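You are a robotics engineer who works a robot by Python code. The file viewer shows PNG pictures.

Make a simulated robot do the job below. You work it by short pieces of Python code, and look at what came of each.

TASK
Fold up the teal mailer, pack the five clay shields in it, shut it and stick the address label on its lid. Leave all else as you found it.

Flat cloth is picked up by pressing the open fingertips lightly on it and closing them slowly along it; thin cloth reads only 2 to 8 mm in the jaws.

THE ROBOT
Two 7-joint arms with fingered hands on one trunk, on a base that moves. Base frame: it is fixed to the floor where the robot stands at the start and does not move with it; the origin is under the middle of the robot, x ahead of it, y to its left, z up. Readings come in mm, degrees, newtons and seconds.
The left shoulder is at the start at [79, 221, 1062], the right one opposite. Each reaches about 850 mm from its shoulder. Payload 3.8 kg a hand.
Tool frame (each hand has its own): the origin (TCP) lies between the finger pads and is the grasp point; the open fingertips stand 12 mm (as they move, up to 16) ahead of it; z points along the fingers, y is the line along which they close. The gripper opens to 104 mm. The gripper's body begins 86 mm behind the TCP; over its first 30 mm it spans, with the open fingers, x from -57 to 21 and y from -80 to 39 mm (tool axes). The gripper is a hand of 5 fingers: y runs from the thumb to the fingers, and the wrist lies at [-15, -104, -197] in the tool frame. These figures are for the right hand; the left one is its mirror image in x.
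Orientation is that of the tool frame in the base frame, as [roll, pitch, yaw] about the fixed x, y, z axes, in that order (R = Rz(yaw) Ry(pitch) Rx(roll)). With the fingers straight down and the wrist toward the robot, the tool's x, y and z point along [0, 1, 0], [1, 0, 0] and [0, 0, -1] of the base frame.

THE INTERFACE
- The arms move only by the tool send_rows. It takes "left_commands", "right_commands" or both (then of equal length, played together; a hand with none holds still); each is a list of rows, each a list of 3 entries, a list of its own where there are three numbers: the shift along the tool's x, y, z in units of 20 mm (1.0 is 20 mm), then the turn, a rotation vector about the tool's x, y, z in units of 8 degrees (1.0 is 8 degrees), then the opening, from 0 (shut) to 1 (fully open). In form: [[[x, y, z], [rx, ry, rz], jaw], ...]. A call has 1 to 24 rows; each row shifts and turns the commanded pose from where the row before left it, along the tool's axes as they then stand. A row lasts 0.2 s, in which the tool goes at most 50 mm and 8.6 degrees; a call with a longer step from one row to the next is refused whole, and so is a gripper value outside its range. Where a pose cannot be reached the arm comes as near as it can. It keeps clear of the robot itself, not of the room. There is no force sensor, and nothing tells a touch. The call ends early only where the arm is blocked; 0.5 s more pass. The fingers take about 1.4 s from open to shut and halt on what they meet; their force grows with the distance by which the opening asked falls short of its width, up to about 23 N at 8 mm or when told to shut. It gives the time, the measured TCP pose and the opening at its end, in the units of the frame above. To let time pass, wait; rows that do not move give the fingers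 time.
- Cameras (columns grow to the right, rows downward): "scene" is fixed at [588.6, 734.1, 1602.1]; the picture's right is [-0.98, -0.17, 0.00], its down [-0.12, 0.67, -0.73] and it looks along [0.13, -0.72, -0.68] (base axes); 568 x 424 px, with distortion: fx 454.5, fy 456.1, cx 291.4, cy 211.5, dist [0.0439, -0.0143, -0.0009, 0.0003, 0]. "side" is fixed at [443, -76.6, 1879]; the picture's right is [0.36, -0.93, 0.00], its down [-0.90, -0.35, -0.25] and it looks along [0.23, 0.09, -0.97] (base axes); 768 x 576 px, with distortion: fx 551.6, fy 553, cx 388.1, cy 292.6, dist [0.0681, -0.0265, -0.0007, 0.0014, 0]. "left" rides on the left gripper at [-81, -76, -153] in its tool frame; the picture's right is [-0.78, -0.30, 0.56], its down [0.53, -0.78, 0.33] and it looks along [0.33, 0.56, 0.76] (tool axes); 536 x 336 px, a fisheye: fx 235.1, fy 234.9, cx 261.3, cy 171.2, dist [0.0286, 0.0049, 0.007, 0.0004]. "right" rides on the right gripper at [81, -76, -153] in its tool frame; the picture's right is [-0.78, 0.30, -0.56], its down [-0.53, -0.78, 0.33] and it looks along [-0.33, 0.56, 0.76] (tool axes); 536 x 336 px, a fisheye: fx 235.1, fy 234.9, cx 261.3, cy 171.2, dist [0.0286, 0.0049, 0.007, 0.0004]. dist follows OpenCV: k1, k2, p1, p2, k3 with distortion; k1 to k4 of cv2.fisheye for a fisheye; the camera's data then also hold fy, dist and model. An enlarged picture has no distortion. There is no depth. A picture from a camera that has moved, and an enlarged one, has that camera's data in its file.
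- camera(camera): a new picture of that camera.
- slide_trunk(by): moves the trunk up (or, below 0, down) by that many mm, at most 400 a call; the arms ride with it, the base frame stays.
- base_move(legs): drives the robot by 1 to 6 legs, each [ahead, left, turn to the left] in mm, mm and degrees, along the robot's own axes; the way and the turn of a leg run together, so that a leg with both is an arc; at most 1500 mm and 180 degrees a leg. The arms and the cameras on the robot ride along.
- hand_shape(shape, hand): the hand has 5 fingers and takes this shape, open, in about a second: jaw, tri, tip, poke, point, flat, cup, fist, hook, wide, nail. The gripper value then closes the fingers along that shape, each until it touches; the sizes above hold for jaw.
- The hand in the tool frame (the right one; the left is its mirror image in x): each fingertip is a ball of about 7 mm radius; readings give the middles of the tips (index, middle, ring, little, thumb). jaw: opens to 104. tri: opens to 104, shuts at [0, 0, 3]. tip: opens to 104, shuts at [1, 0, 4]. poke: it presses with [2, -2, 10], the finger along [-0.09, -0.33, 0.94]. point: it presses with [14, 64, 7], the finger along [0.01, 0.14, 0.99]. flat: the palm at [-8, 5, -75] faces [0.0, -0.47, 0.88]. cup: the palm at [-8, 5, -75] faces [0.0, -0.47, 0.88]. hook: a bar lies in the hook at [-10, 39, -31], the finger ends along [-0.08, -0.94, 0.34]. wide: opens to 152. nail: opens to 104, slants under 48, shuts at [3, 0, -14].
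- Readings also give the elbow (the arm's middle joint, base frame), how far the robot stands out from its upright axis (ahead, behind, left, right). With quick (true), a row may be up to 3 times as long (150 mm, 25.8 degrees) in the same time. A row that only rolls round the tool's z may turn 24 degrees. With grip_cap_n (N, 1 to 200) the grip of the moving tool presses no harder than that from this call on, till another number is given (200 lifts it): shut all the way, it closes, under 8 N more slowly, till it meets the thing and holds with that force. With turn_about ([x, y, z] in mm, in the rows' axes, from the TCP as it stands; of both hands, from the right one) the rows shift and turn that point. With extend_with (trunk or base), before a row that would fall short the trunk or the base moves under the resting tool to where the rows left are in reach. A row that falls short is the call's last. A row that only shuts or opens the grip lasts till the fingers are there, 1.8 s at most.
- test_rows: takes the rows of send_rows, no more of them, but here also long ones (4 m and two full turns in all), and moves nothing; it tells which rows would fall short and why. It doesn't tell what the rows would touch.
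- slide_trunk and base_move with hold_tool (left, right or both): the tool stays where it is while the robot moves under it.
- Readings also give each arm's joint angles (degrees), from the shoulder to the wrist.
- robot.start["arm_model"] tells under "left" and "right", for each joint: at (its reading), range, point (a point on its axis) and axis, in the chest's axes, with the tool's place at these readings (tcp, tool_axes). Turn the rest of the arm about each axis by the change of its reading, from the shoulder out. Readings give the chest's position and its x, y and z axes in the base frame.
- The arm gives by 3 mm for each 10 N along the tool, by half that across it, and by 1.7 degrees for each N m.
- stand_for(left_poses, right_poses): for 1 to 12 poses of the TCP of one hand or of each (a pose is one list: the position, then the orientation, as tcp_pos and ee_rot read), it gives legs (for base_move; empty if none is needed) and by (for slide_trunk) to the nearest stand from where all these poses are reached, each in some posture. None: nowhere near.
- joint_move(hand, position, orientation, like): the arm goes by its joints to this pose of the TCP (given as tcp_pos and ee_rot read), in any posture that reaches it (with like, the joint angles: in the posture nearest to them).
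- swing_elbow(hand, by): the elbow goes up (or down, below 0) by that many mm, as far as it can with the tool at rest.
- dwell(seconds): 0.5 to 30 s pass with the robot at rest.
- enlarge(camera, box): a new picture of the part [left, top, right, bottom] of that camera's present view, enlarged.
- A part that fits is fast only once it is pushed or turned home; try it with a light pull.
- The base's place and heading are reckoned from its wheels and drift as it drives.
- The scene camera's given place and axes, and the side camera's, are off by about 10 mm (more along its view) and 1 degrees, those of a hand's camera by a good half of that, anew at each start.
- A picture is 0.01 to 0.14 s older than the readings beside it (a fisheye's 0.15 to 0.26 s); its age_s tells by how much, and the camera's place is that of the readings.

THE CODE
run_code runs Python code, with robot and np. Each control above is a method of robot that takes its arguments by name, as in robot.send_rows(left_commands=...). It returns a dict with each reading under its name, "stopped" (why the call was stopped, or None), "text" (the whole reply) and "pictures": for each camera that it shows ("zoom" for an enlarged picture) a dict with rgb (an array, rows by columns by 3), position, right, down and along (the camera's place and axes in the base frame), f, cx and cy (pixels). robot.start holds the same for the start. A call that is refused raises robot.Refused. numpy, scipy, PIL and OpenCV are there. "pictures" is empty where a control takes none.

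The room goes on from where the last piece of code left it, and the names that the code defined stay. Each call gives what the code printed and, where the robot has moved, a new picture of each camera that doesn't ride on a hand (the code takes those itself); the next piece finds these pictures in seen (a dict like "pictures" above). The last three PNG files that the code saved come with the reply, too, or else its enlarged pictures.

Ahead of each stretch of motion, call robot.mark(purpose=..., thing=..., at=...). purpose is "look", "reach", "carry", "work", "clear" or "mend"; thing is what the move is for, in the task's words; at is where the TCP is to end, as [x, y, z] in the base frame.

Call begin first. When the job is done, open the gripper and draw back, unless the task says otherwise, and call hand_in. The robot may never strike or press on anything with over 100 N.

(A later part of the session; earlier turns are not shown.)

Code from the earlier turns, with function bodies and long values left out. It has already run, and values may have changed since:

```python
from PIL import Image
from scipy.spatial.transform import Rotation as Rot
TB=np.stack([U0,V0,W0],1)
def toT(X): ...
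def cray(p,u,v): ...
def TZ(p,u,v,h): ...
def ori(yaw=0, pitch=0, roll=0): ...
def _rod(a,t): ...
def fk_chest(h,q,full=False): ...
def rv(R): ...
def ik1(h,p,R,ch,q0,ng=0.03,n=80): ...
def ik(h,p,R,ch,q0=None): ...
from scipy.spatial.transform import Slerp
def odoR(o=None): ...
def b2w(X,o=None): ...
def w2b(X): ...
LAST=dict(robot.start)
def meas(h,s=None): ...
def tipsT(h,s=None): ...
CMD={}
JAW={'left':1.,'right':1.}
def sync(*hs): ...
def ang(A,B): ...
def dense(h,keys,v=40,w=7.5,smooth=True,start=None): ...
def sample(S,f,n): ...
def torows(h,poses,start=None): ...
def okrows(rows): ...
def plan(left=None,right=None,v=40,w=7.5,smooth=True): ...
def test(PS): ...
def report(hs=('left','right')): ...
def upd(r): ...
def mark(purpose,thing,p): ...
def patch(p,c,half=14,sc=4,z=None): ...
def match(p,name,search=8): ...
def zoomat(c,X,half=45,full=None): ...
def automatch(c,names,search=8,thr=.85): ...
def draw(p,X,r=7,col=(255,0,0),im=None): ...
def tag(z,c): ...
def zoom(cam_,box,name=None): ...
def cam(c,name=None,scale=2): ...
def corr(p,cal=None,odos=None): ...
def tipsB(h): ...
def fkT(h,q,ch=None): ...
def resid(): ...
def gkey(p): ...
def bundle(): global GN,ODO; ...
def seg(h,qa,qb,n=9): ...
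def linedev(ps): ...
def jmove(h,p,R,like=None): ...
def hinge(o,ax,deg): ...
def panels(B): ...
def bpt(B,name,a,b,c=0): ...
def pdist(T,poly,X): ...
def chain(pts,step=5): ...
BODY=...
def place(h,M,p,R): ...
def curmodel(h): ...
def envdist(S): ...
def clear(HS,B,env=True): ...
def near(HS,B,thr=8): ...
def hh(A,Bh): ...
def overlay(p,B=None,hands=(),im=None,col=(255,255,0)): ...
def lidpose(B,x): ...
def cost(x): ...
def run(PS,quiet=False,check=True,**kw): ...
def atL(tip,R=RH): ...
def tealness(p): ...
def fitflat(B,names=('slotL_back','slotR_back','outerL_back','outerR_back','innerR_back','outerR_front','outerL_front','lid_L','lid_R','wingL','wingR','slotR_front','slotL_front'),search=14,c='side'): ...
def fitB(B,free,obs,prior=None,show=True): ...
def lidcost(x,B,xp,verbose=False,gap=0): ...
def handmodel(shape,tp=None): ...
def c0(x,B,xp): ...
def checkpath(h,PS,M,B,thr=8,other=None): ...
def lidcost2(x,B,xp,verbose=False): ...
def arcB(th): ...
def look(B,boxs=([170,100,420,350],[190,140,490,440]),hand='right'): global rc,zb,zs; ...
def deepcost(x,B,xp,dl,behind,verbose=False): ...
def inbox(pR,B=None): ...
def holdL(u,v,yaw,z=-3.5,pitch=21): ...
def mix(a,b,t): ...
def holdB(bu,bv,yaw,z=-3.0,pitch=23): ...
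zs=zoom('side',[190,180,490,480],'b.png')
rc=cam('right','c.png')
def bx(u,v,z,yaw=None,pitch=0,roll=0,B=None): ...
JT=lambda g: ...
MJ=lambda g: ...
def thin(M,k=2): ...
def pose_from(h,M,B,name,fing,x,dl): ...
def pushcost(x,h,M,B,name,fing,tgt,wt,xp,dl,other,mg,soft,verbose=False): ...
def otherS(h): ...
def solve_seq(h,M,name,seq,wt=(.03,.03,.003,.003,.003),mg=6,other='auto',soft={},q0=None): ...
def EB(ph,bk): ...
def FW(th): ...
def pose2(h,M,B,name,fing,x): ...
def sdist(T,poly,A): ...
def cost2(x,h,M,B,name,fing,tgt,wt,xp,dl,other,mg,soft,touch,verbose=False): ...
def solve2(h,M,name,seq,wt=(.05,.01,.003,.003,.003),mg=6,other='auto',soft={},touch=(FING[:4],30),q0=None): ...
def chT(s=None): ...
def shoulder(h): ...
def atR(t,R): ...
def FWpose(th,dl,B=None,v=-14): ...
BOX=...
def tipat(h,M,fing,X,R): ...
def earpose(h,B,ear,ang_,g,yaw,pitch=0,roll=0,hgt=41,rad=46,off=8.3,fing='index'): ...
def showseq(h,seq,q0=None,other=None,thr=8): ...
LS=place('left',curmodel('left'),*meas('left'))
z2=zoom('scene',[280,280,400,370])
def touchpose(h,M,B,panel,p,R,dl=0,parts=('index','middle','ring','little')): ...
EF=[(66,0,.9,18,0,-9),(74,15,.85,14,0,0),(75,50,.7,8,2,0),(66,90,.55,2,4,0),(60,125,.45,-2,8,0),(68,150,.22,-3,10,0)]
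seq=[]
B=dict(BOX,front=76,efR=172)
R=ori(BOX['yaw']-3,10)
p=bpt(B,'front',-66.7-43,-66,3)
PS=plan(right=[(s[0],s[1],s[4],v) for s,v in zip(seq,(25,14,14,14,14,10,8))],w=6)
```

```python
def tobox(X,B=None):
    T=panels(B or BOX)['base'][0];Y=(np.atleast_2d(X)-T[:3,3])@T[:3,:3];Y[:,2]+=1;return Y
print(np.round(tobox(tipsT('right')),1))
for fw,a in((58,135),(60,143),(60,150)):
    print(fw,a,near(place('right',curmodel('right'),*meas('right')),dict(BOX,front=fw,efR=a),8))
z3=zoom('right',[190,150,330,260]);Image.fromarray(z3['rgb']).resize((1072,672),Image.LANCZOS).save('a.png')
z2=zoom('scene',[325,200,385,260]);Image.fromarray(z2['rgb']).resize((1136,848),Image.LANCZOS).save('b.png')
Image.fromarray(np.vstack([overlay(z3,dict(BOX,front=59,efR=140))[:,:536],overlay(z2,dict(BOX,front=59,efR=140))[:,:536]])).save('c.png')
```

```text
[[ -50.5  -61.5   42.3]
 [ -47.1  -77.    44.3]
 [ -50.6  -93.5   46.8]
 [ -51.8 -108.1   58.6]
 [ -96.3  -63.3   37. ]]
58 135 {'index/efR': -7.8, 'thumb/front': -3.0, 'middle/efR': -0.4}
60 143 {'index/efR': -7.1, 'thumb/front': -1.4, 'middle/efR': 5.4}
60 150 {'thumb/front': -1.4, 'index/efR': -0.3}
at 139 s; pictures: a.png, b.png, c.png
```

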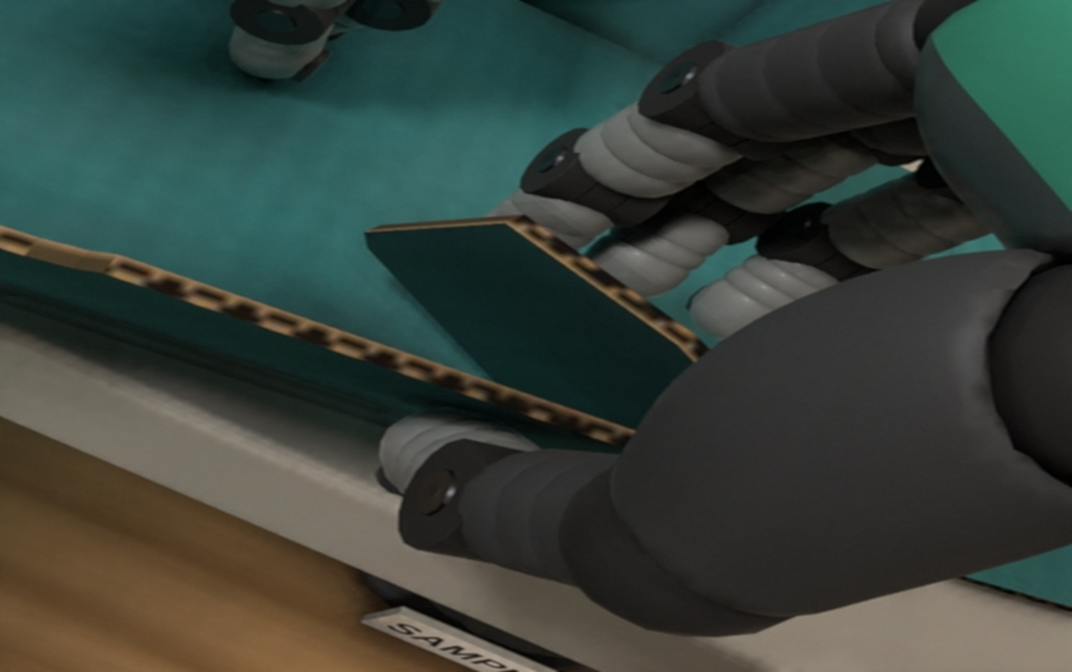

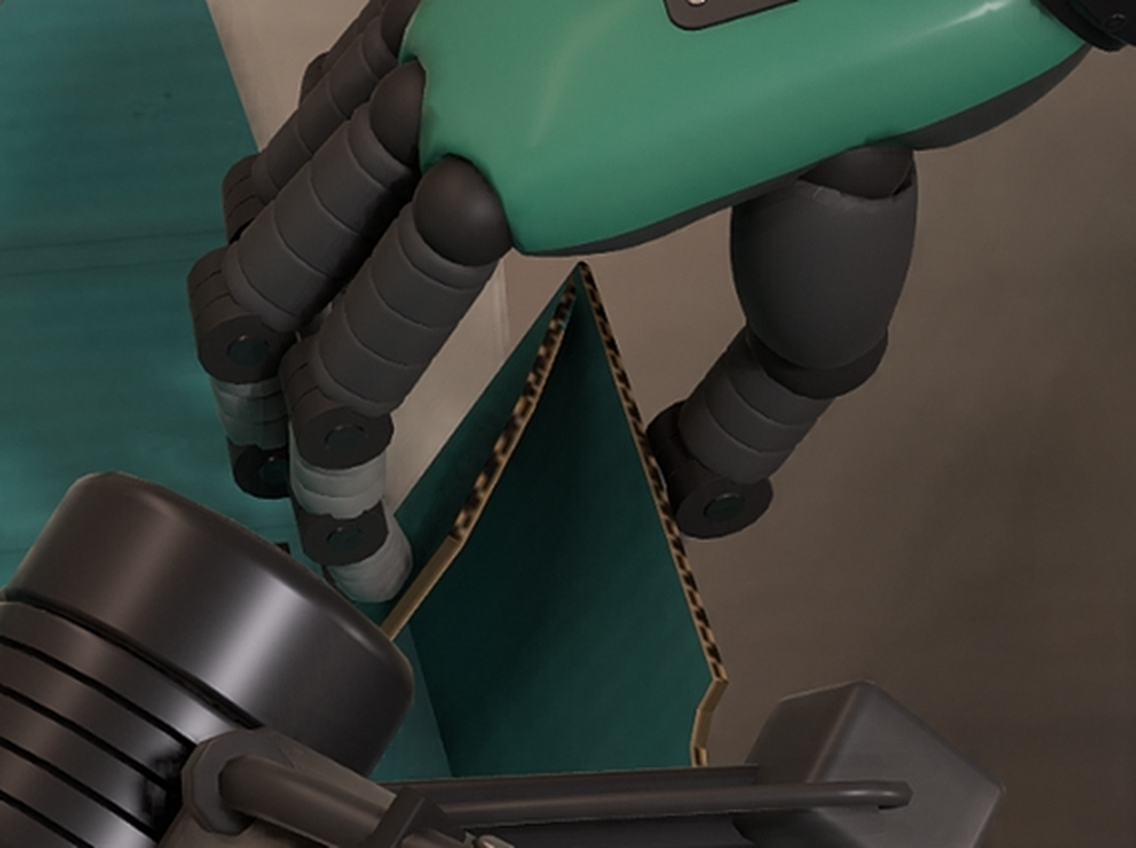

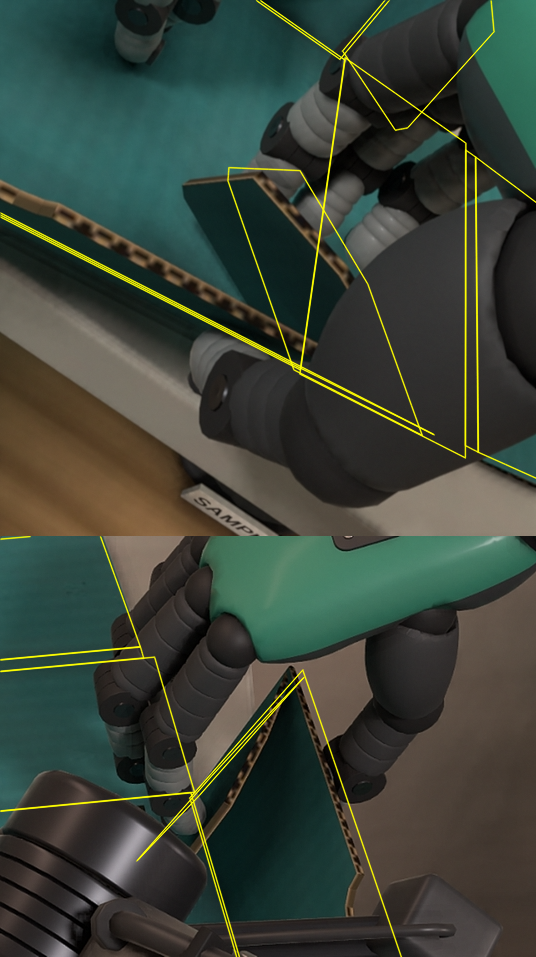

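```python
p,R=CMD['right']
r=run({'right':[(p,R,0.0)]*3},grip_cap_n=16)
print(np.round(tobox(tipsT('right')),1))
z2=zoom('scene',[325,200,385,260]);Image.fromarray(z2['rgb']).save('b.png')
```

```text
right tcp [-132.8  -77.7   41.5] err [-2.2  0.4 -1.9] rot err [-0.1  0.2  0.1] gap 24.3 q [ 20.  36. -40. 123.   5. -72.  46.] elbow [-477. -354.  150.]
   tips [[-117.2, -69.7, 41.1], [-112.4, -86.7, 41.6], [-114.0, -102.5, 44.4], [-112.0, -118.9, 57.1], [-143.1, -78.0, 38.2]]
[[ -59.6  -60.    41.1]
 [ -57.7  -77.5   41.6]
 [ -62.   -92.8   44.4]
 [ -62.9 -109.4   57.1]
 [ -86.5  -63.7   38.2]]
at 140 s; pictures: scene, side, b.png
```

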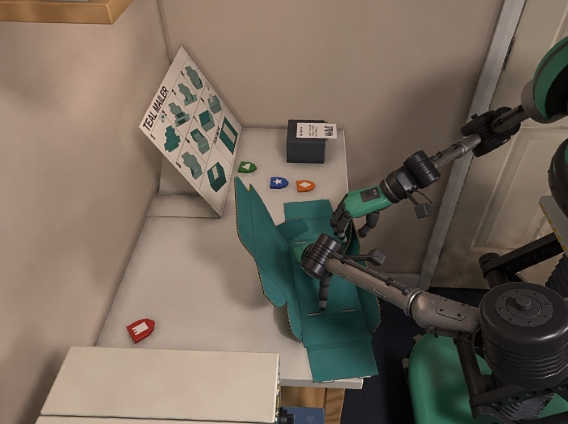

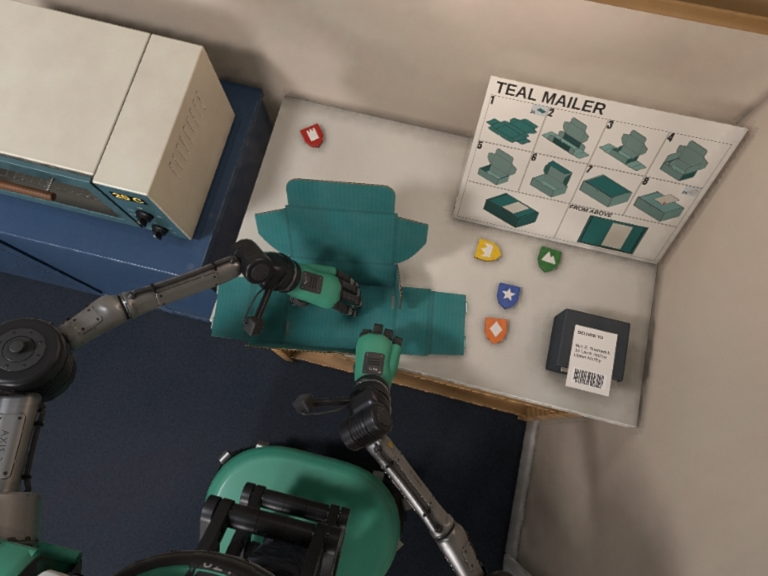

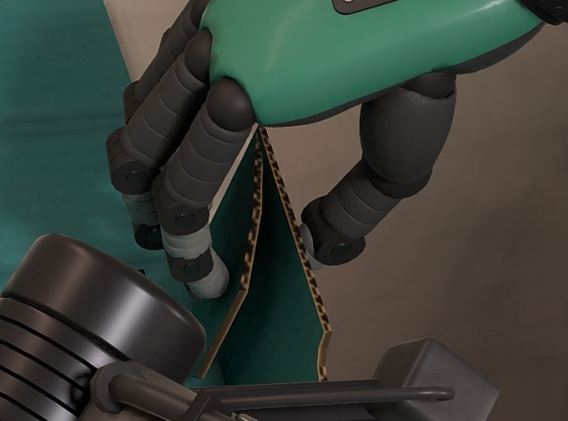

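```python
r=run({'right':[(p,R,0.0)]*3},grip_cap_n=24)
print(np.round(tobox(tipsT('right')),1))
z2=zoom('scene',[325,200,385,260]);Image.fromarray(z2['rgb']).save('b.png')
```

```text
right tcp [-132.   -76.9   42.1] err [-1.4  1.3 -1.3] rot err [-0.1  0.1  0.1] gap 11.5 q [ 20.  36. -40. 123.   5. -72.  46.] elbow [-477. -354.  150.]
   tips [[-120.2, -69.9, 39.7], [-118.3, -86.1, 40.3], [-118.6, -102.8, 43.7], [-118.4, -117.8, 56.4], [-138.4, -78.3, 39.7]]
[[ -62.5  -59.7   39.7]
 [ -63.4  -76.    40.3]
 [ -66.7  -92.4   43.7]
 [ -69.  -107.2   56.4]
 [ -81.8  -64.8   39.7]]
at 142 s; pictures: scene, side, b.png
```

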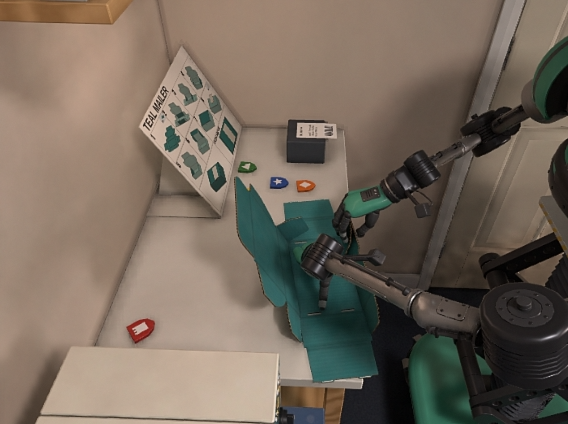

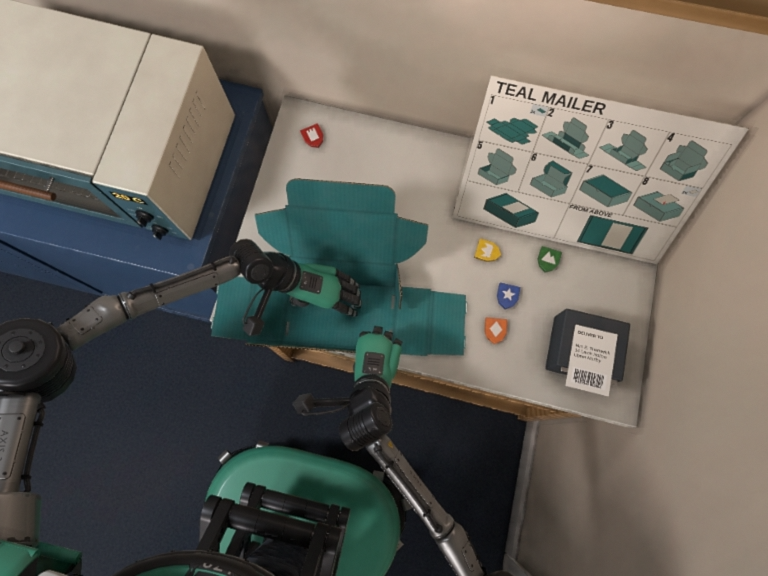

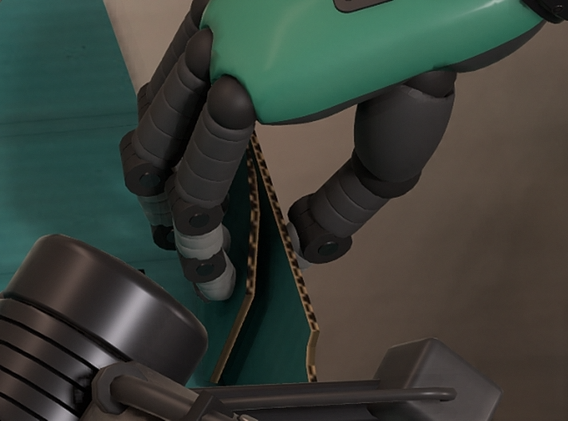

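```python
WT=lambda gap:np.array([[6,7+gap/2,4-17*max(0,(gap-104)/48)**1.5],[-11,7+gap/2,3.5-12*max(0,(gap-104)/48)**1.5],[-27.5,8+gap/2,-17*max(0,(gap-104)/48)**1.5],[-42.5,5+gap/2*.93,-19-20*max(0,(gap-104)/48)],[0,-8-gap/2,3-17*max(0,(gap-104)/48)**1.5]])
MW=lambda gap:handmodel('jaw',WT(gap))
def frombox(X,B=None):
    B=B or BOX;p=bpt(dict(B,tilt=0),'base',X[0],X[1]);p[2]=X[2];return p
def pose2tips(h,M,Xi,Xt,zdes,fing='index'):
    mx=np.array([-1,1,1]) if h=='left' else 1
    a=M[fing][-1,:3]*mx;b=M['thumb'][-1,:3]*mx
    def fr(e,z): e=e/np.linalg.norm(e);z=z-e*(z@e);z/=np.linalg.norm(z);return np.c_[e,z,np.cross(e,z)]
    R=fr(np.array(Xi,float)-Xt,np.array(zdes,float))@fr(a-b,np.array([0,0,1.])).T
    return np.array(Xi,float)-R@a,R
def wideR(Xi,vt,zt,el,gap=152,B=None):
    B=B or BOX;M=MW(gap);L=np.linalg.norm(M['index'][-1,:3]-M['thumb'][-1,:3])
    Xt=[Xi[0]-np.sqrt(L*L-(Xi[1]-vt)**2-(Xi[2]-zt)**2),vt,zt]
    zd=Rot.from_euler('z',B['yaw'],degrees=True).apply([0,np.cos(np.radians(el)),-np.sin(np.radians(el))])
    return pose2tips('right',M,frombox(Xi,B),frombox(Xt,B),zd)
B1=dict(BOX,front=66,back=65,efR=85)
seq=[wideR([103,-160,75],-195,60,35)+(MW(152),B1),wideR([103,-125,50],-160,35,30)+(MW(152),B1),wideR([100,-98,45],-135,25,28)+(MW(152),B1),wideR([75,-98,45],-128,20,28)+(MW(152),dict(B1,back=92)),wideR([75,-96,45],-98,18,28)+(MW(152),dict(B1,back=92)),wideR([76,-90,48],-92,42,28)+(MW(152),dict(B1,back=90,front=86))]
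showseq('right',seq,other=LS,thr=9)
```

```text
[ -19. -162.   57.] [ 40.  28. -15.  58.  94. -71. -18.] e 0 d 571 oth 131 {}
[ -26. -127.   33.] [ 38.  22. -12.  54.  93. -71. -20.] e 0 d 579 oth 96 {}
[ -32. -102.   26.] [ 36.  19. -11.  55.  93. -70. -22.] e 0 d 577 oth 70 {'index/back': -2.2, 'index/ebR': -1.6, 'index/wingR': 3.6, 'index/lid': 6.4, 'little/table': 7.7}
[ -57. -102.   23.] [ 27.  20.  -8.  67.  93. -67. -20.] e 0 d 551 oth 60 {'index/back': -2.2, 'index/ebR': -1.6, 'middle/back': 2.9, 'middle/ebR': 3.4, 'little/outR': 6.3, 'little/table': 7.3, 'index/wingR': 8.7}
[-60. -86.  23.] [ 19.  19.  -6.  78.  90. -56. -13.] e 0 d 521 oth 58 {'index/back': -4.4, 'index/ebR': -3.9, 'thumb/front': -0.4, 'thumb/efR': 0.3, 'middle/back': 0.6, 'middle/ebR': 1.2, 'little/outR': 4.3, 'little/table': 6.1, 'ring/back': 7.9, 'little/spR': 8.4, 'ring/ebR': 8.5, 'index/wingR': 8.7}
[-62. -81.  36.] [ 20.  23. -11.  81.  86. -56.   0.] e 0 d 509 oth 53 {'index/back': -7.2, 'index/ebR': -6.6, 'middle/back': -2.7, 'middle/ebR': -2.0, 'thumb/front': -2.0, 'thumb/efR': -1.4, 'index/wingR': 1.9, 'ring/back': 2.5, 'ring/ebR': 3.1, 'index/lid': 3.7, 'little/outR': 8.0}
at 142 s; pictures: none, as the robot has not moved
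```

```python
S1=wideR([103,-172,88],-200,74,35)
p0,R0=CMD['right']
mid=lambda Ra,Rb,t:Slerp([0,1],Rot.from_matrix([Ra,Rb]))(t).as_matrix()
keys=[(p0+[4,0,4],R0,.55,10),(p0+[8,-8,42],mid(R0,S1[1],.1),.9,16),(bx(-35,-135,100),mid(R0,S1[1],.55),1,30),S1+(1,30)]
PS=plan(right=keys,w=7.5)
def checkg(h,PS,Mf,B,thr=8,other=None):
    worst={}
    for i,(p,R,j) in enumerate(PS[h]):
        HS=place(h,Mf(j),p,R);d=near(HS,B(i) if callable(B) else B,thr)
        if other is not None: d['other']=round(float(hh({k:v[::2] for k,v in HS.items()},{k:v[::2] for k,v in other.items()})),1)
        for k,v in d.items():
            if k not in worst or v<worst[k][0]: worst[k]=(v,i)
    print(h,len(PS[h]),'rows',dict(sorted(worst.items(),key=lambda x:x[1][0])))
checkg('right',PS,MJ,lambda i:dict(B1,efR=[165,150,135,120,100,85][min(i,5)]),other=LS)
showseq('right',[S1+(MW(152),B1)],other=LS,thr=20)
mark('reach','front and back walls of the teal mailer',S1[0])
r=run(PS)
upd(robot.hand_shape(shape='wide',hand='right'));JAW['right']=1
report();print(LAST['right_fingertips'])
look(B1,([250,150,420,320],[280,230,520,410]))
```

```text
right 15 rows {'index/efR': (-8.2, 2), 'ring/efR': (-7.7, 4), 'middle/efR': (-7.6, 3), 'thumb/front': (-7.4, 0), 'thumb/efR': (3.0, 0), 'little/efR': (7.4, 4), 'other': (31.3, 4)}
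[ -18. -171.   71.] [ 38.  29. -13.  62.  94. -70. -14.] e 0 d 562 oth 144 {}
right tcp [ -19.8 -168.4   70. ] err [-1.8  2.4 -0.7] rot err [-0.1  0.   0.3] gap 96.4 q [ 38.  32. -18.  63.  98. -68. -14.] elbow [-399. -345.  188.]
   tips [[32.9, -145.0, 76.8], [38.5, -152.4, 61.7], [42.8, -165.0, 50.5], [48.8, -188.1, 49.7], [-76.2, -185.0, 65.6]]
left tcp [-61.2  33.   14. ] err [ 1. -3.  5.] rot err [-1.4 -0.7  0.1] gap 104.1 q [  84.   25. -101.   70.  115.  -45.  -55.] elbow [-288.  345.  318.]
   tips [[-61.3, -25.8, 10.9], [-44.5, -24.4, 10.5], [-27.1, -24.4, 14.1], [-13.3, -20.3, 33.5], [-67.4, 92.4, 12.9]]
right tcp [ -19.5 -168.2   70.3] err [-1.5  2.5 -0.4] rot err [-0.1 -0.1  0.2] gap 149.2 q [ 38.  32. -18.  63.  98. -68. -14.] elbow [-398. -341.  189.]
   tips [[59.6, -149.5, 87.9], [63.2, -158.1, 72.7], [67.9, -169.6, 61.2], [68.2, -194.5, 57.7], [-95.4, -204.7, 72.8]]
[[6.2, 81.9, -13.2], [-11.6, 81.7, -11.8], [-28.2, 81.9, -15.1], [-44.6, 74.1, -32.6], [-0.3, -83.2, -13.1]]
at 147 s; pictures: scene, side, a.png, b.png, c.png
```

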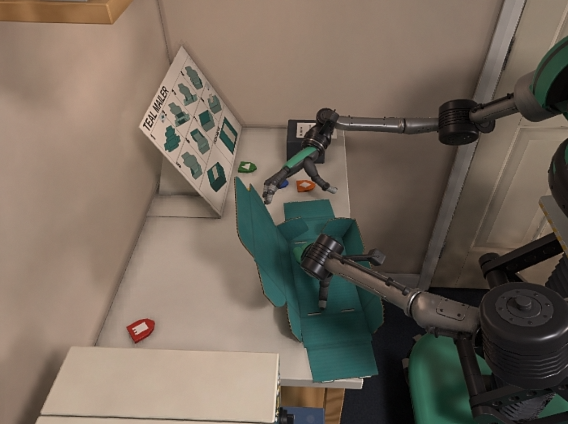

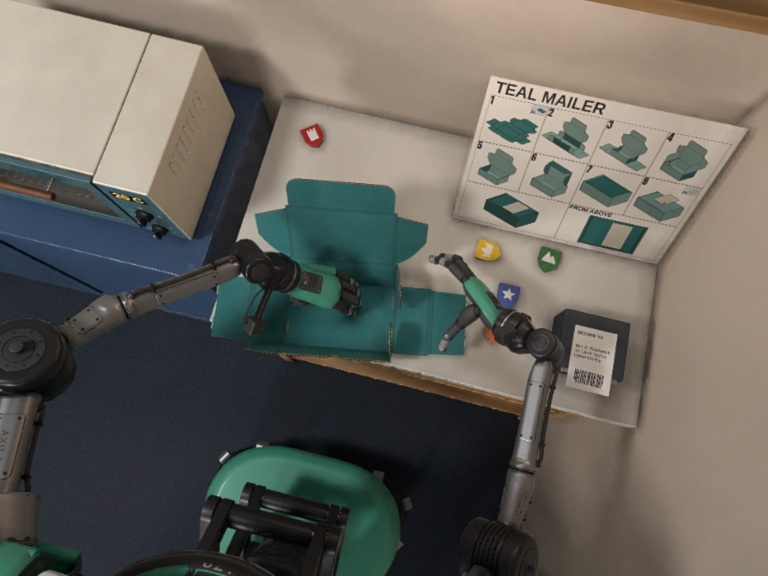

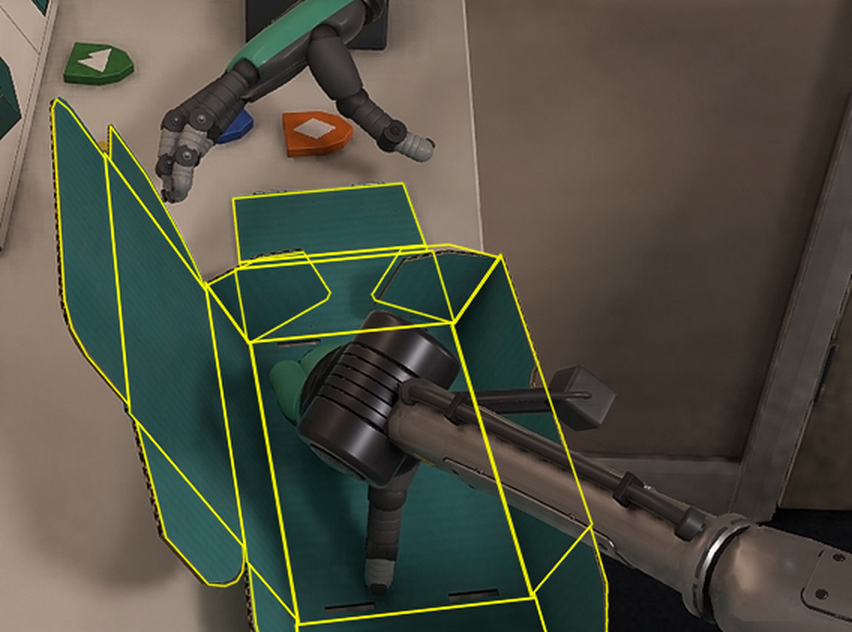

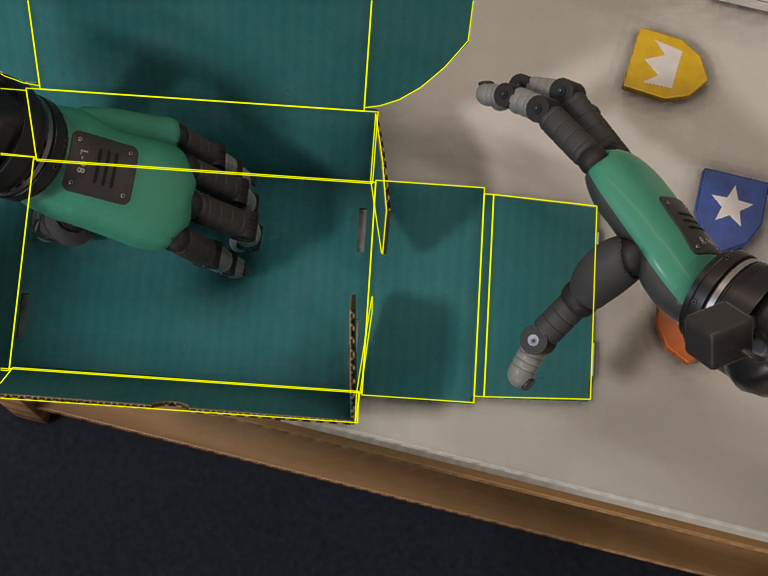

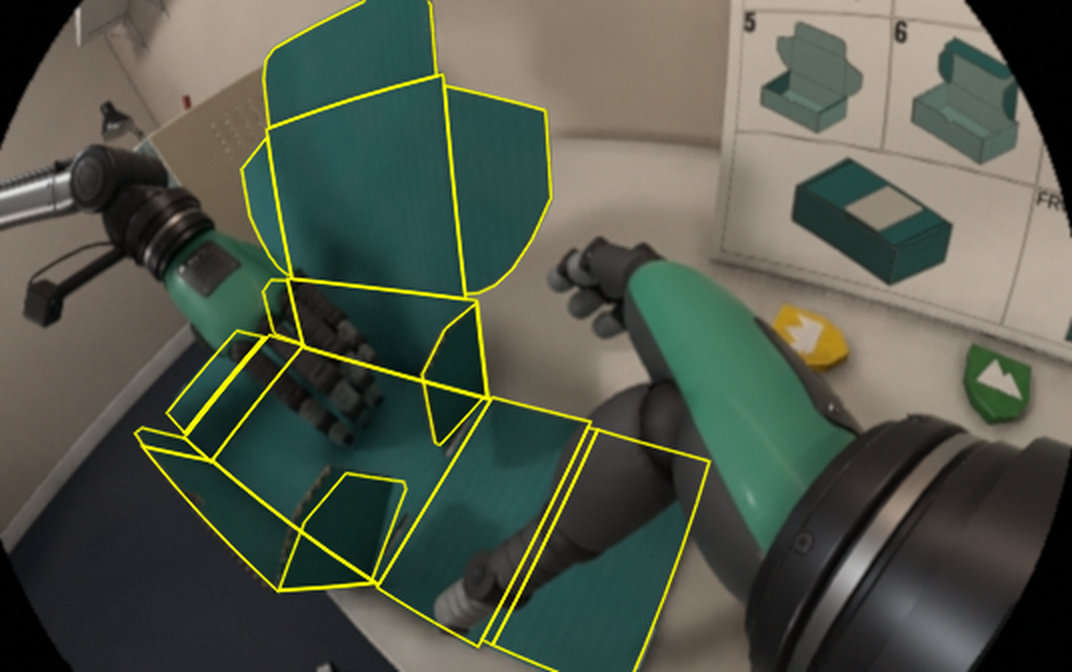

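```python
def toolpt(pic,uv,h,x=0):
    p,R=meas(h);o,d=cray(pic,*uv)[:2]
    o=toT(o);d=TB.T@d
    n=R[:,0];t=(x-(o-p)@n)/(d@n);return R.T@(o+t*d-p)
try:
    for nm,uv,x in(('thumb tip',(520,378),0),('thumb IP',(533,341),6),('thumb MCP',(582,296),0),('thumb base',(628,250),0),('idx tip',(485,93),6),('idx DIP',(504,96),12),('idx PIP',(539,109),14),('idx MCP',(596,162),12)):
        print(nm,np.round(toolpt(zs,uv,'right',x)))
except Exception as e: print(e)
BOX=fitB(dict(B1,efR=95),['efR','front'],[(zs,'efR',-115.5,-168,353,297),(zs,'front',-133.2,-106,353,421),(rc,'efR',-115.5,-168,329/2,467/2)])
z1=zoom('side',[410,230,530,370]);Image.fromarray(z1['rgb']).save('a.png')
z2=zoom('scene',[255,130,345,215]);Image.fromarray(z2['rgb']).resize((1136,848),Image.LANCZOS).save('b.png')
```

```text
thumb tip [ -0. -85. -14.]
thumb IP [  6. -65. -27.]
thumb MCP [ -0. -44. -58.]
thumb base [ -0. -22. -89.]
idx tip [  6.  83. -12.]
idx DIP [ 12.  77. -28.]
idx PIP [ 14.  64. -50.]
idx MCP [ 12.  28. -81.]
{'efR': 96.1, 'front': 66.9} res [-0.3  6.8  2.4  0.5  1.7 -1.6]
at 147 s; pictures: a.png, b.png
```

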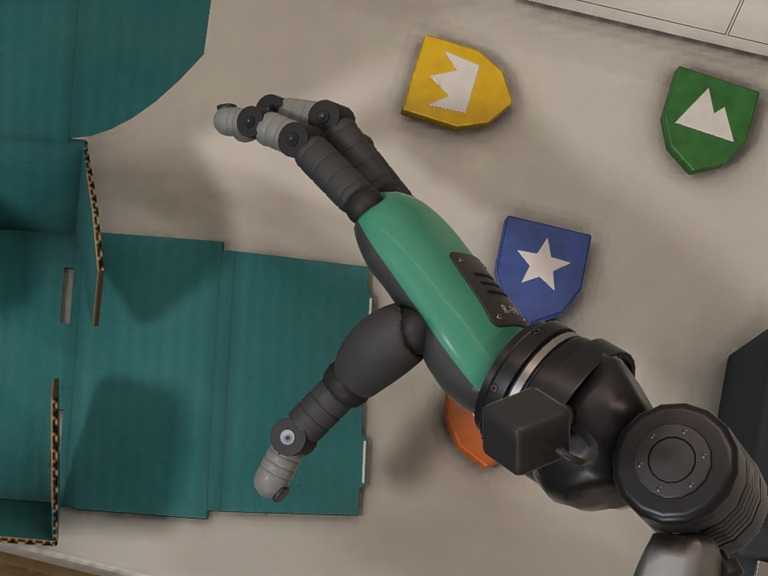

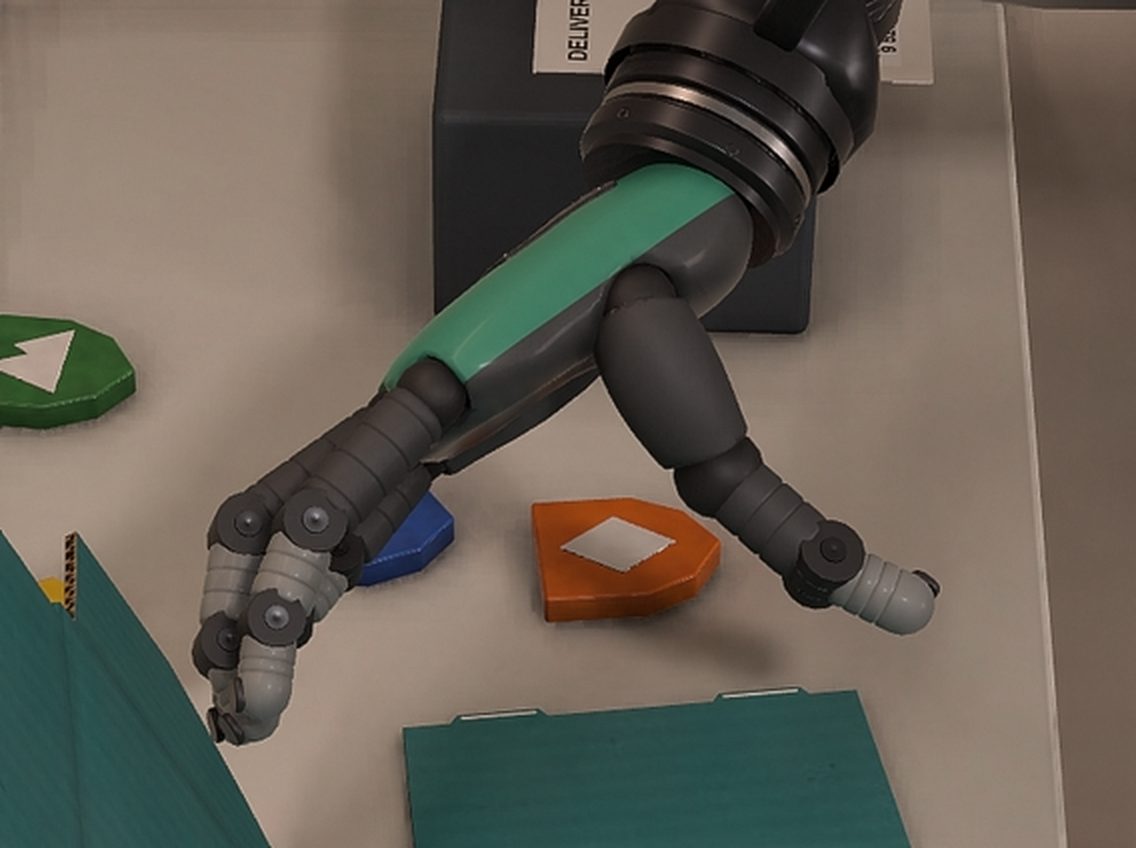

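```python
W150={'index':[(12,26,-82,10),(10,64,-50,9.5),(8,76,-29,8.5),(6.2,82,-13.2,7.3)],'middle':[(-10,28,-84,10),(-11,70,-54,9.5),(-11.5,80,-29,8.5),(-11.6,82,-11.8,7.3)],'ring':[(-30,24,-85,10),(-29,64,-54,9.5),(-28.5,76,-31,8.5),(-28.2,82,-15,7.3)],'little':[(-47,12,-88,10),(-46,48,-63,9),(-45,63,-46,8),(-44.6,74,-32.6,7)],'thumb':[(4,-22,-92,15),(2,-44,-58,12),(1,-65,-27,9.5),(-.3,-83.3,-13,7.5)]}
W104={'index':[(12,26,-82,10),(9,53,-41,9.5),(7,58,-14,8.5),(6,59,3.5,7.3)],'middle':[(-10,28,-84,10),(-11,63,-44,9.5),(-11,63,-16,8.5),(-11,59,4,7.3)],'ring':[(-30,24,-85,10),(-28,55,-43,9.5),(-28,59,-17,8.5),(-28,60,0,7.3)],'little':[(-47,12,-88,10),(-45,38,-54,9),(-44,49,-35,8),(-43,57,-19,7)],'thumb':[(4,-22,-92,15),(2,-38,-55,12),(1,-51,-19,9.5),(0,-60,2,7.5)]}
def MW(gap):
    t=(gap-104)/46;o={}
    for k in W150:
        a=np.array(W104[k],float);b=np.array(W150[k],float);c=a+(b-a)*t;c[:,2]=a[:,2]+(b[:,2]-a[:,2])*max(t,0)**1.4;o[k]=chain([tuple(x) for x in c],3)
    o.update(BODY);return o
BOX.update(front=67,efR=96,back=65)
B1=dict(BOX);B2=dict(BOX,back=92)
A=[wideR([106,-122,52],-156,30,22,150),wideR([103,-96,50],-130,22,20,150),wideR([74.5,-96,50],-124,19,20,150),wideR([75,-98,50],-102,17,20,150),wideR([76,-98,49],-102,18,20,137)]
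showseq('right',[A[0]+(MW(150),B1),A[1]+(MW(150),B1),A[2]+(MW(150),B2),A[3]+(MW(150),B2),A[4]+(MW(137),dict(BOX,back=91,front=91))],other=LS,thr=9)
print([np.round(tobox(place('right',MW(150),*a)['thumb'][-1,:3])[0]) for a in A])
```

```text
[ -22. -122.   33.] [ 42.  18.  -7.  42.  96. -76. -27.] e 0 d 600 oth 95 {'little/table': 5.6, 'index/wingR': 8.9}
[-29. -97.  29.] [ 40.  15.  -6.  44.  96. -75. -28.] e 0 d 597 oth 71 {'index/back': -1.9, 'index/ebR': -1.2, 'index/wingR': -0.2, 'little/table': 2.3, 'index/lid': 2.9, 'little/inR': 6.6, 'little/spR': 6.8, 'little/outR': 6.9, 'palm/inR': 8.3}
[-57. -99.  27.] [ 29.  17.  -4.  59.  97. -72. -24.] e 0 d 569 oth 58 {'index/back': -2.9, 'index/ebR': -2.4, 'little/outR': 1.9, 'little/table': 2.1, 'middle/back': 3.6, 'middle/ebR': 4.2, 'little/spR': 4.5, 'little/inR': 4.8, 'palm/inR': 6.6, 'index/wingR': 6.8, 'ring/back': 7.4, 'ring/ebR': 8.0, 'index/lid': 8.3, 'palm/table': 8.6}
[-58. -88.  26.] [ 21.  14.  -2.  69.  96. -64. -21.] e 0 d 545 oth 60 {'thumb/front': -5.9, 'thumb/efR': -5.2, 'index/back': -3.5, 'index/ebR': -2.9, 'little/outR': -0.3, 'little/table': 1.0, 'little/spR': 1.9, 'little/inR': 2.1, 'middle/back': 3.1, 'palm/inR': 3.3, 'middle/ebR': 3.6, 'palm/spR': 4.1, 'palm/table': 5.3, 'palm/outR': 6.7, 'ring/back': 6.9, 'ring/ebR': 7.5, 'index/wingR': 7.7}
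[-50. -93.  28.] [ 23.  14.  -1.  67.  96. -64. -21.] e 0 d 551 oth 60 {'thumb/front': -7.0, 'thumb/efR': -6.3, 'index/back': -2.3, 'index/ebR': -1.7, 'little/outR': 0.3, 'little/table': 1.1, 'little/spR': 3.0, 'little/inR': 3.4, 'middle/back': 3.9, 'middle/ebR': 4.5, 'palm/inR': 5.2, 'palm/table': 7.2, 'ring/back': 8.0, 'palm/spR': 8.2, 'ring/ebR': 8.6, 'index/wingR': 8.8}
[array([ -54., -156.,   30.]), array([ -56., -130.,   22.]), array([ -86., -124.,   19.]), array([ -87., -102.,   17.]), array([ -80., -107.,   19.])]
at 147 s; pictures: none, as the robot has not moved
```

```python
BOX.update(front=67,efR=96,back=65)
def backpull(th,dl,el=32,vi=-96,s=48):
    B=dict(BOX,back=th);X=tobox(bpt(B,'back',66.7+s,vi,-8.3))[0]
    p,R=wideR(X,-130,40,el,150);return touchpose('right',MW(150),B,'back',p,R,dl)+(MW(150),B)
s1=backpull(65,-6);s0=(s1[0]+frombox([0,-28,10])-frombox([0,0,0]),)+s1[1:]
sq=[s0,s1,backpull(78,0),backpull(91,0)]
showseq('right',sq,other=LS,thr=9)
PS=plan(right=[(s[0],s[1],1,v) for s,v in zip(sq,(22,12,10,8))],w=6);test(PS)
checkg('right',PS,lambda j:MW(150),dict(BOX),other=LS,thr=5)
```

```text
[ -20. -125.   34.] [ 41.  23. -17.  53.  92. -71. -15.] e 0 d 581 oth 97 {'little/table': 5.1, 'ring/table': 8.9}
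[-25. -98.  24.] [ 39.  21. -18.  56.  90. -68. -13.] e 0 d 576 oth 74 {'little/table': -4.9, 'ring/table': -1.1, 'index/wingR': 5.0, 'index/back': 6.0, 'index/ebR': 6.6}
[ -42. -101.   32.] [ 34.  24. -16.  65.  91. -67. -12.] e 0 d 556 oth 64 {'index/back': -0.0, 'index/ebR': 0.6, 'index/wingR': 2.1, 'little/table': 5.7, 'index/lid': 8.3}
[ -54. -103.   35.] [ 31.  25. -15.  69.  91. -67. -11.] e 0 d 544 oth 59 {'index/wingR': -0.2, 'index/back': -0.0, 'index/ebR': 0.6, 'middle/back': 5.9, 'middle/ebR': 6.5, 'index/lid': 7.6}
right 10 rows: every row is in reach
right fingertips at the last pose, as now bent (base frame): [[735.0, 13.0, 848.0], [739.0, 6.0, 833.0], [745.0, -5.0, 821.0], [749.0, -30.0, 816.0], [591.0, -68.0, 840.0]]
right 10 rows {'index/ebR': (-9.0, 7), 'index/back': (-8.4, 7), 'middle/back': (-6.9, 9), 'middle/ebR': (-6.9, 9), 'little/table': (-4.3, 5), 'ring/table': (-0.5, 5), 'ring/back': (3.2, 9), 'ring/ebR': (3.8, 9), 'index/wingR': (4.1, 6), 'other': (59.3, 9)}
at 147 s; pictures: scene, side
```

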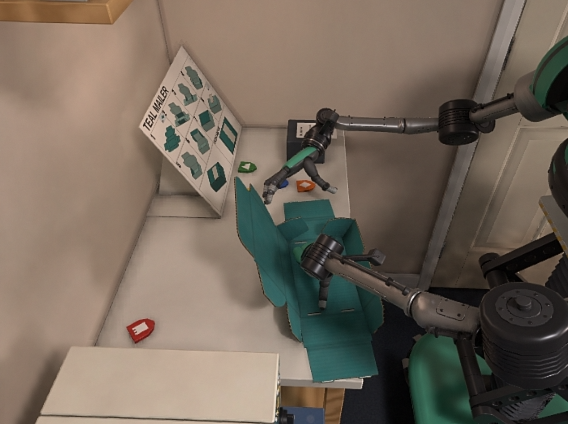

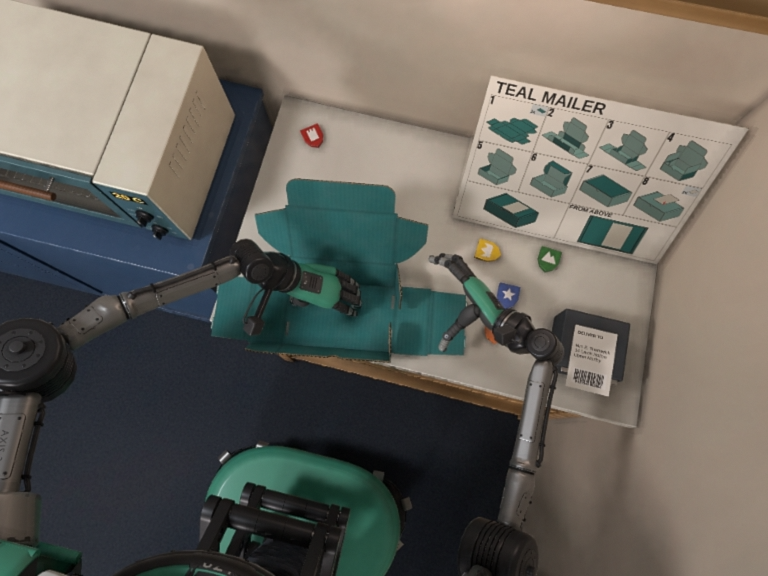

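```python
def backpull(th,dl,el=28,vi=-97,z=48,vt=-130,zt=40):
    B=dict(BOX,back=th);p,R=wideR([75+z/np.tan(np.radians(th)),vi,z],vt,zt,el,150)
    for it in range(5):
        p2,_=touchpose('right',MW(150),B,'back',p,R,dl);d=p2-p;n=np.array([np.cos(np.radians(B['yaw'])),np.sin(np.radians(B['yaw'])),0]);p=p+n*(d@n)/np.sin(np.radians(th))**2
    return p,R,MW(150),B
s1=backpull(65,-5);s0=(s1[0]+frombox([2,-28,8])-frombox([0,0,0]),)+s1[1:]
sq=[s0,s1,backpull(78,0),backpull(91,0)]
showseq('right',sq,other=LS,thr=9)
eR=np.array([1.5,-2,0.5])
PS=plan(right=[(s[0]+eR,s[1],1,v) for s,v in zip(sq,(22,12,10,8))],w=6)
mark('work','back wall of the teal mailer',sq[-1][0])
r=run(PS)
print(np.round(tobox(tipsT('right')),1))
look(dict(BOX,back=90),([230,140,400,310],[280,230,520,410]))
```

```text
[ -15. -124.   43.] [ 42.  21. -13.  50.  93. -73. -18.] e 0 d 588 oth 102 {'index/wingR': 6.4}
[-21. -97.  35.] [ 39.  19. -14.  54.  92. -70. -16.] e 0 d 580 oth 77 {'index/wingR': -3.3, 'index/back': 5.0, 'little/table': 5.8, 'index/ebR': 6.1}
[ -43. -101.   35.] [ 34.  22. -13.  62.  93. -69. -13.] e 0 d 562 oth 65 {'index/back': 0.0, 'index/ebR': 0.6, 'index/wingR': 2.2, 'little/table': 5.8, 'index/lid': 7.6}
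[ -55. -103.   35.] [ 31.  23. -13.  66.  93. -69. -12.] e 0 d 552 oth 60 {'index/back': -0.0, 'index/ebR': 0.6, 'index/wingR': 3.4, 'middle/back': 4.7, 'middle/ebR': 5.3, 'little/table': 5.8, 'little/outR': 7.0}
right tcp [ -53.9 -103.4   35.1] err [ 0.   1.5 -0.5] rot err [ 0.  -0.1 -0. ] gap 151.5 q [ 32.  26. -18.  66.  98. -66. -12.] elbow [-415. -316.  159.]
   tips [[27.6, -84.6, 48.6], [29.5, -89.8, 33.0], [34.9, -101.1, 19.9], [36.7, -126.4, 14.4], [-127.3, -144.8, 40.4]]
[[  80.5  -99.8   48.6]
 [  81.5 -105.2   33. ]
 [  84.9 -117.3   19.9]
 [  82.2 -142.5   14.4]
 [ -82.4 -132.2   40.4]]
at 150 s; pictures: scene, side, a.png, b.png, c.png
```

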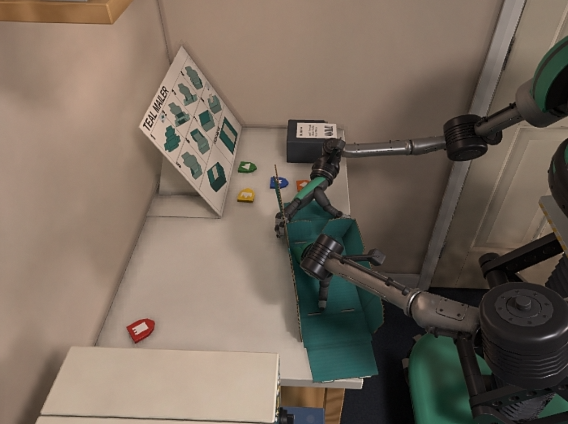

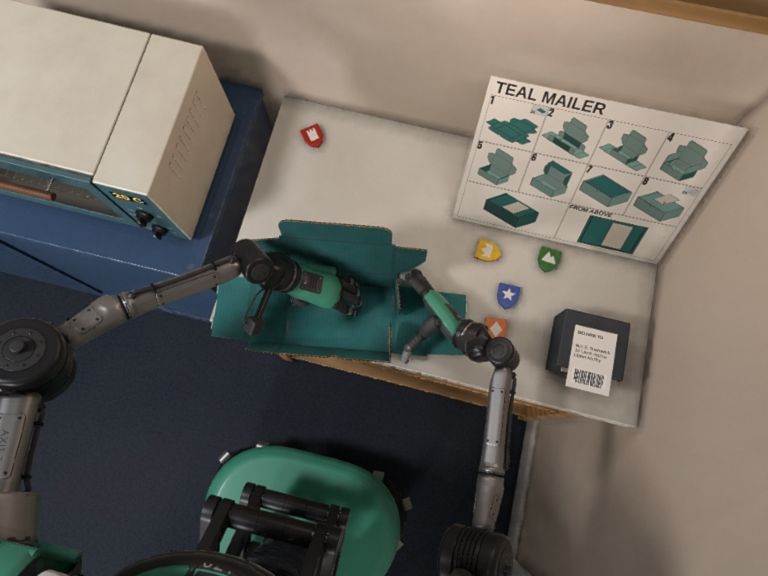

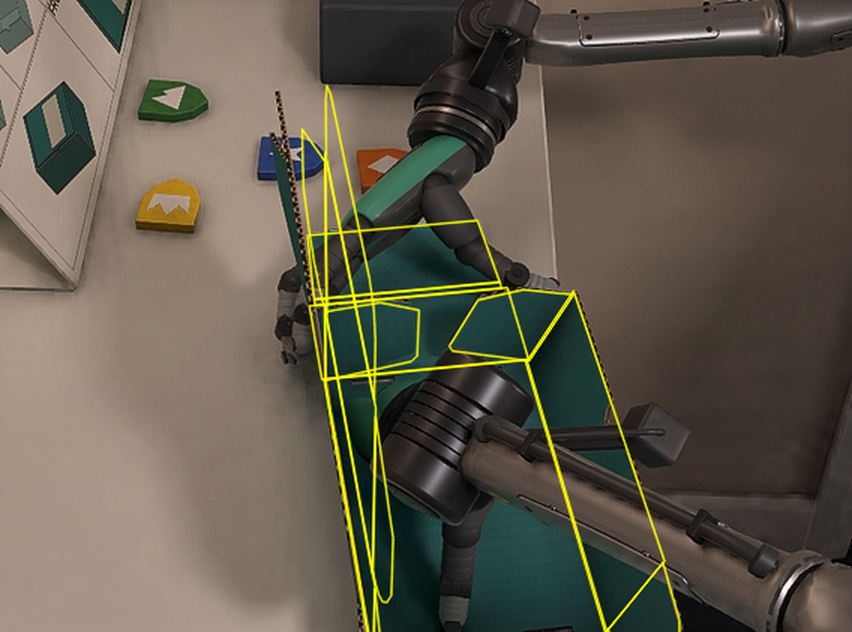

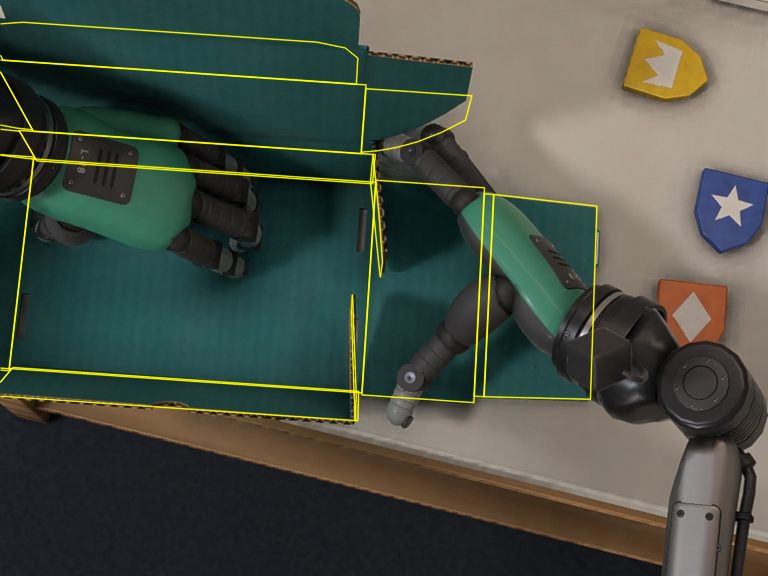

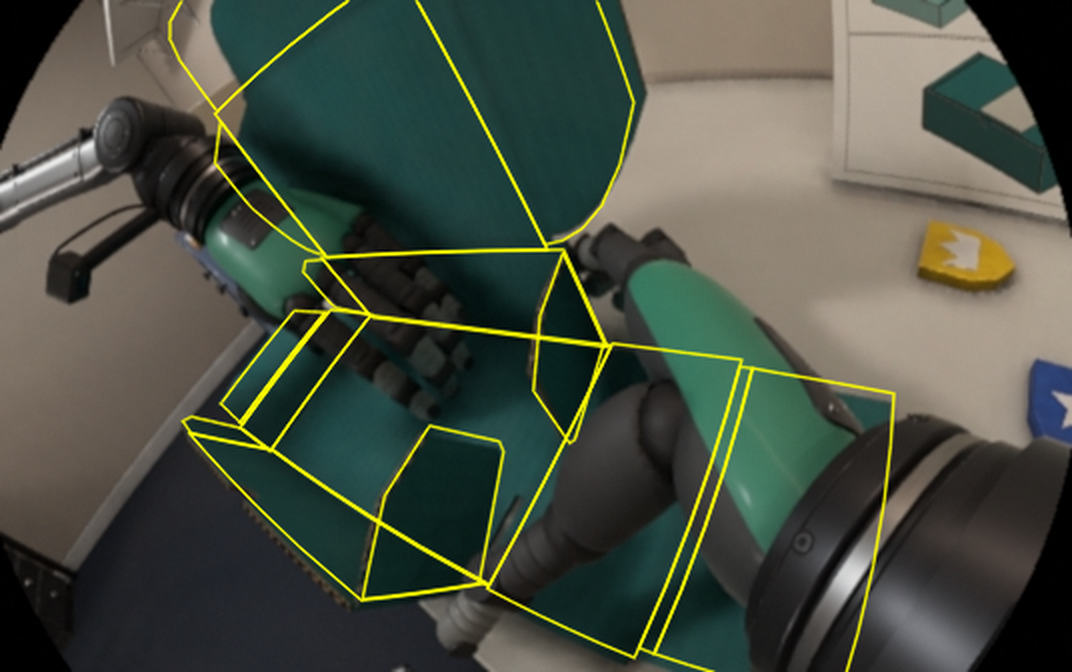

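```python
print(near(place('left',curmodel('left'),*meas('left')),dict(BOX,back=85),15))
z1=zoom('side',[340,230,460,380]);z2=zoom('scene',[255,155,395,375]);z3=zoom('scene',[262,255,392,355])
Bt=dict(BOX,back=85,lid=-3,front=65)
Image.fromarray(overlay(z1,Bt)).save('a.png');Image.fromarray(overlay(z2,Bt)).resize((1136,848),Image.LANCZOS).save('b.png');Image.fromarray(overlay(z3,Bt)).resize((1136,848),Image.LANCZOS).save('c.png')
```

```text
{'middle/base': 0.8, 'index/base': 1.2, 'thumb/base': 2.5, 'middle/table': 2.8, 'index/table': 3.2, 'ring/base': 4.3, 'thumb/table': 4.5, 'little/lid': 5.7, 'little/back': 6.3, 'ring/table': 6.3, 'palm/lid': 6.5, 'wrist/wingL': 9.2, 'palm/wingL': 10.4, 'thumb/outL': 11.6, 'wrist/lid': 13.2}
at 150 s; pictures: a.png, b.png, c.png
```

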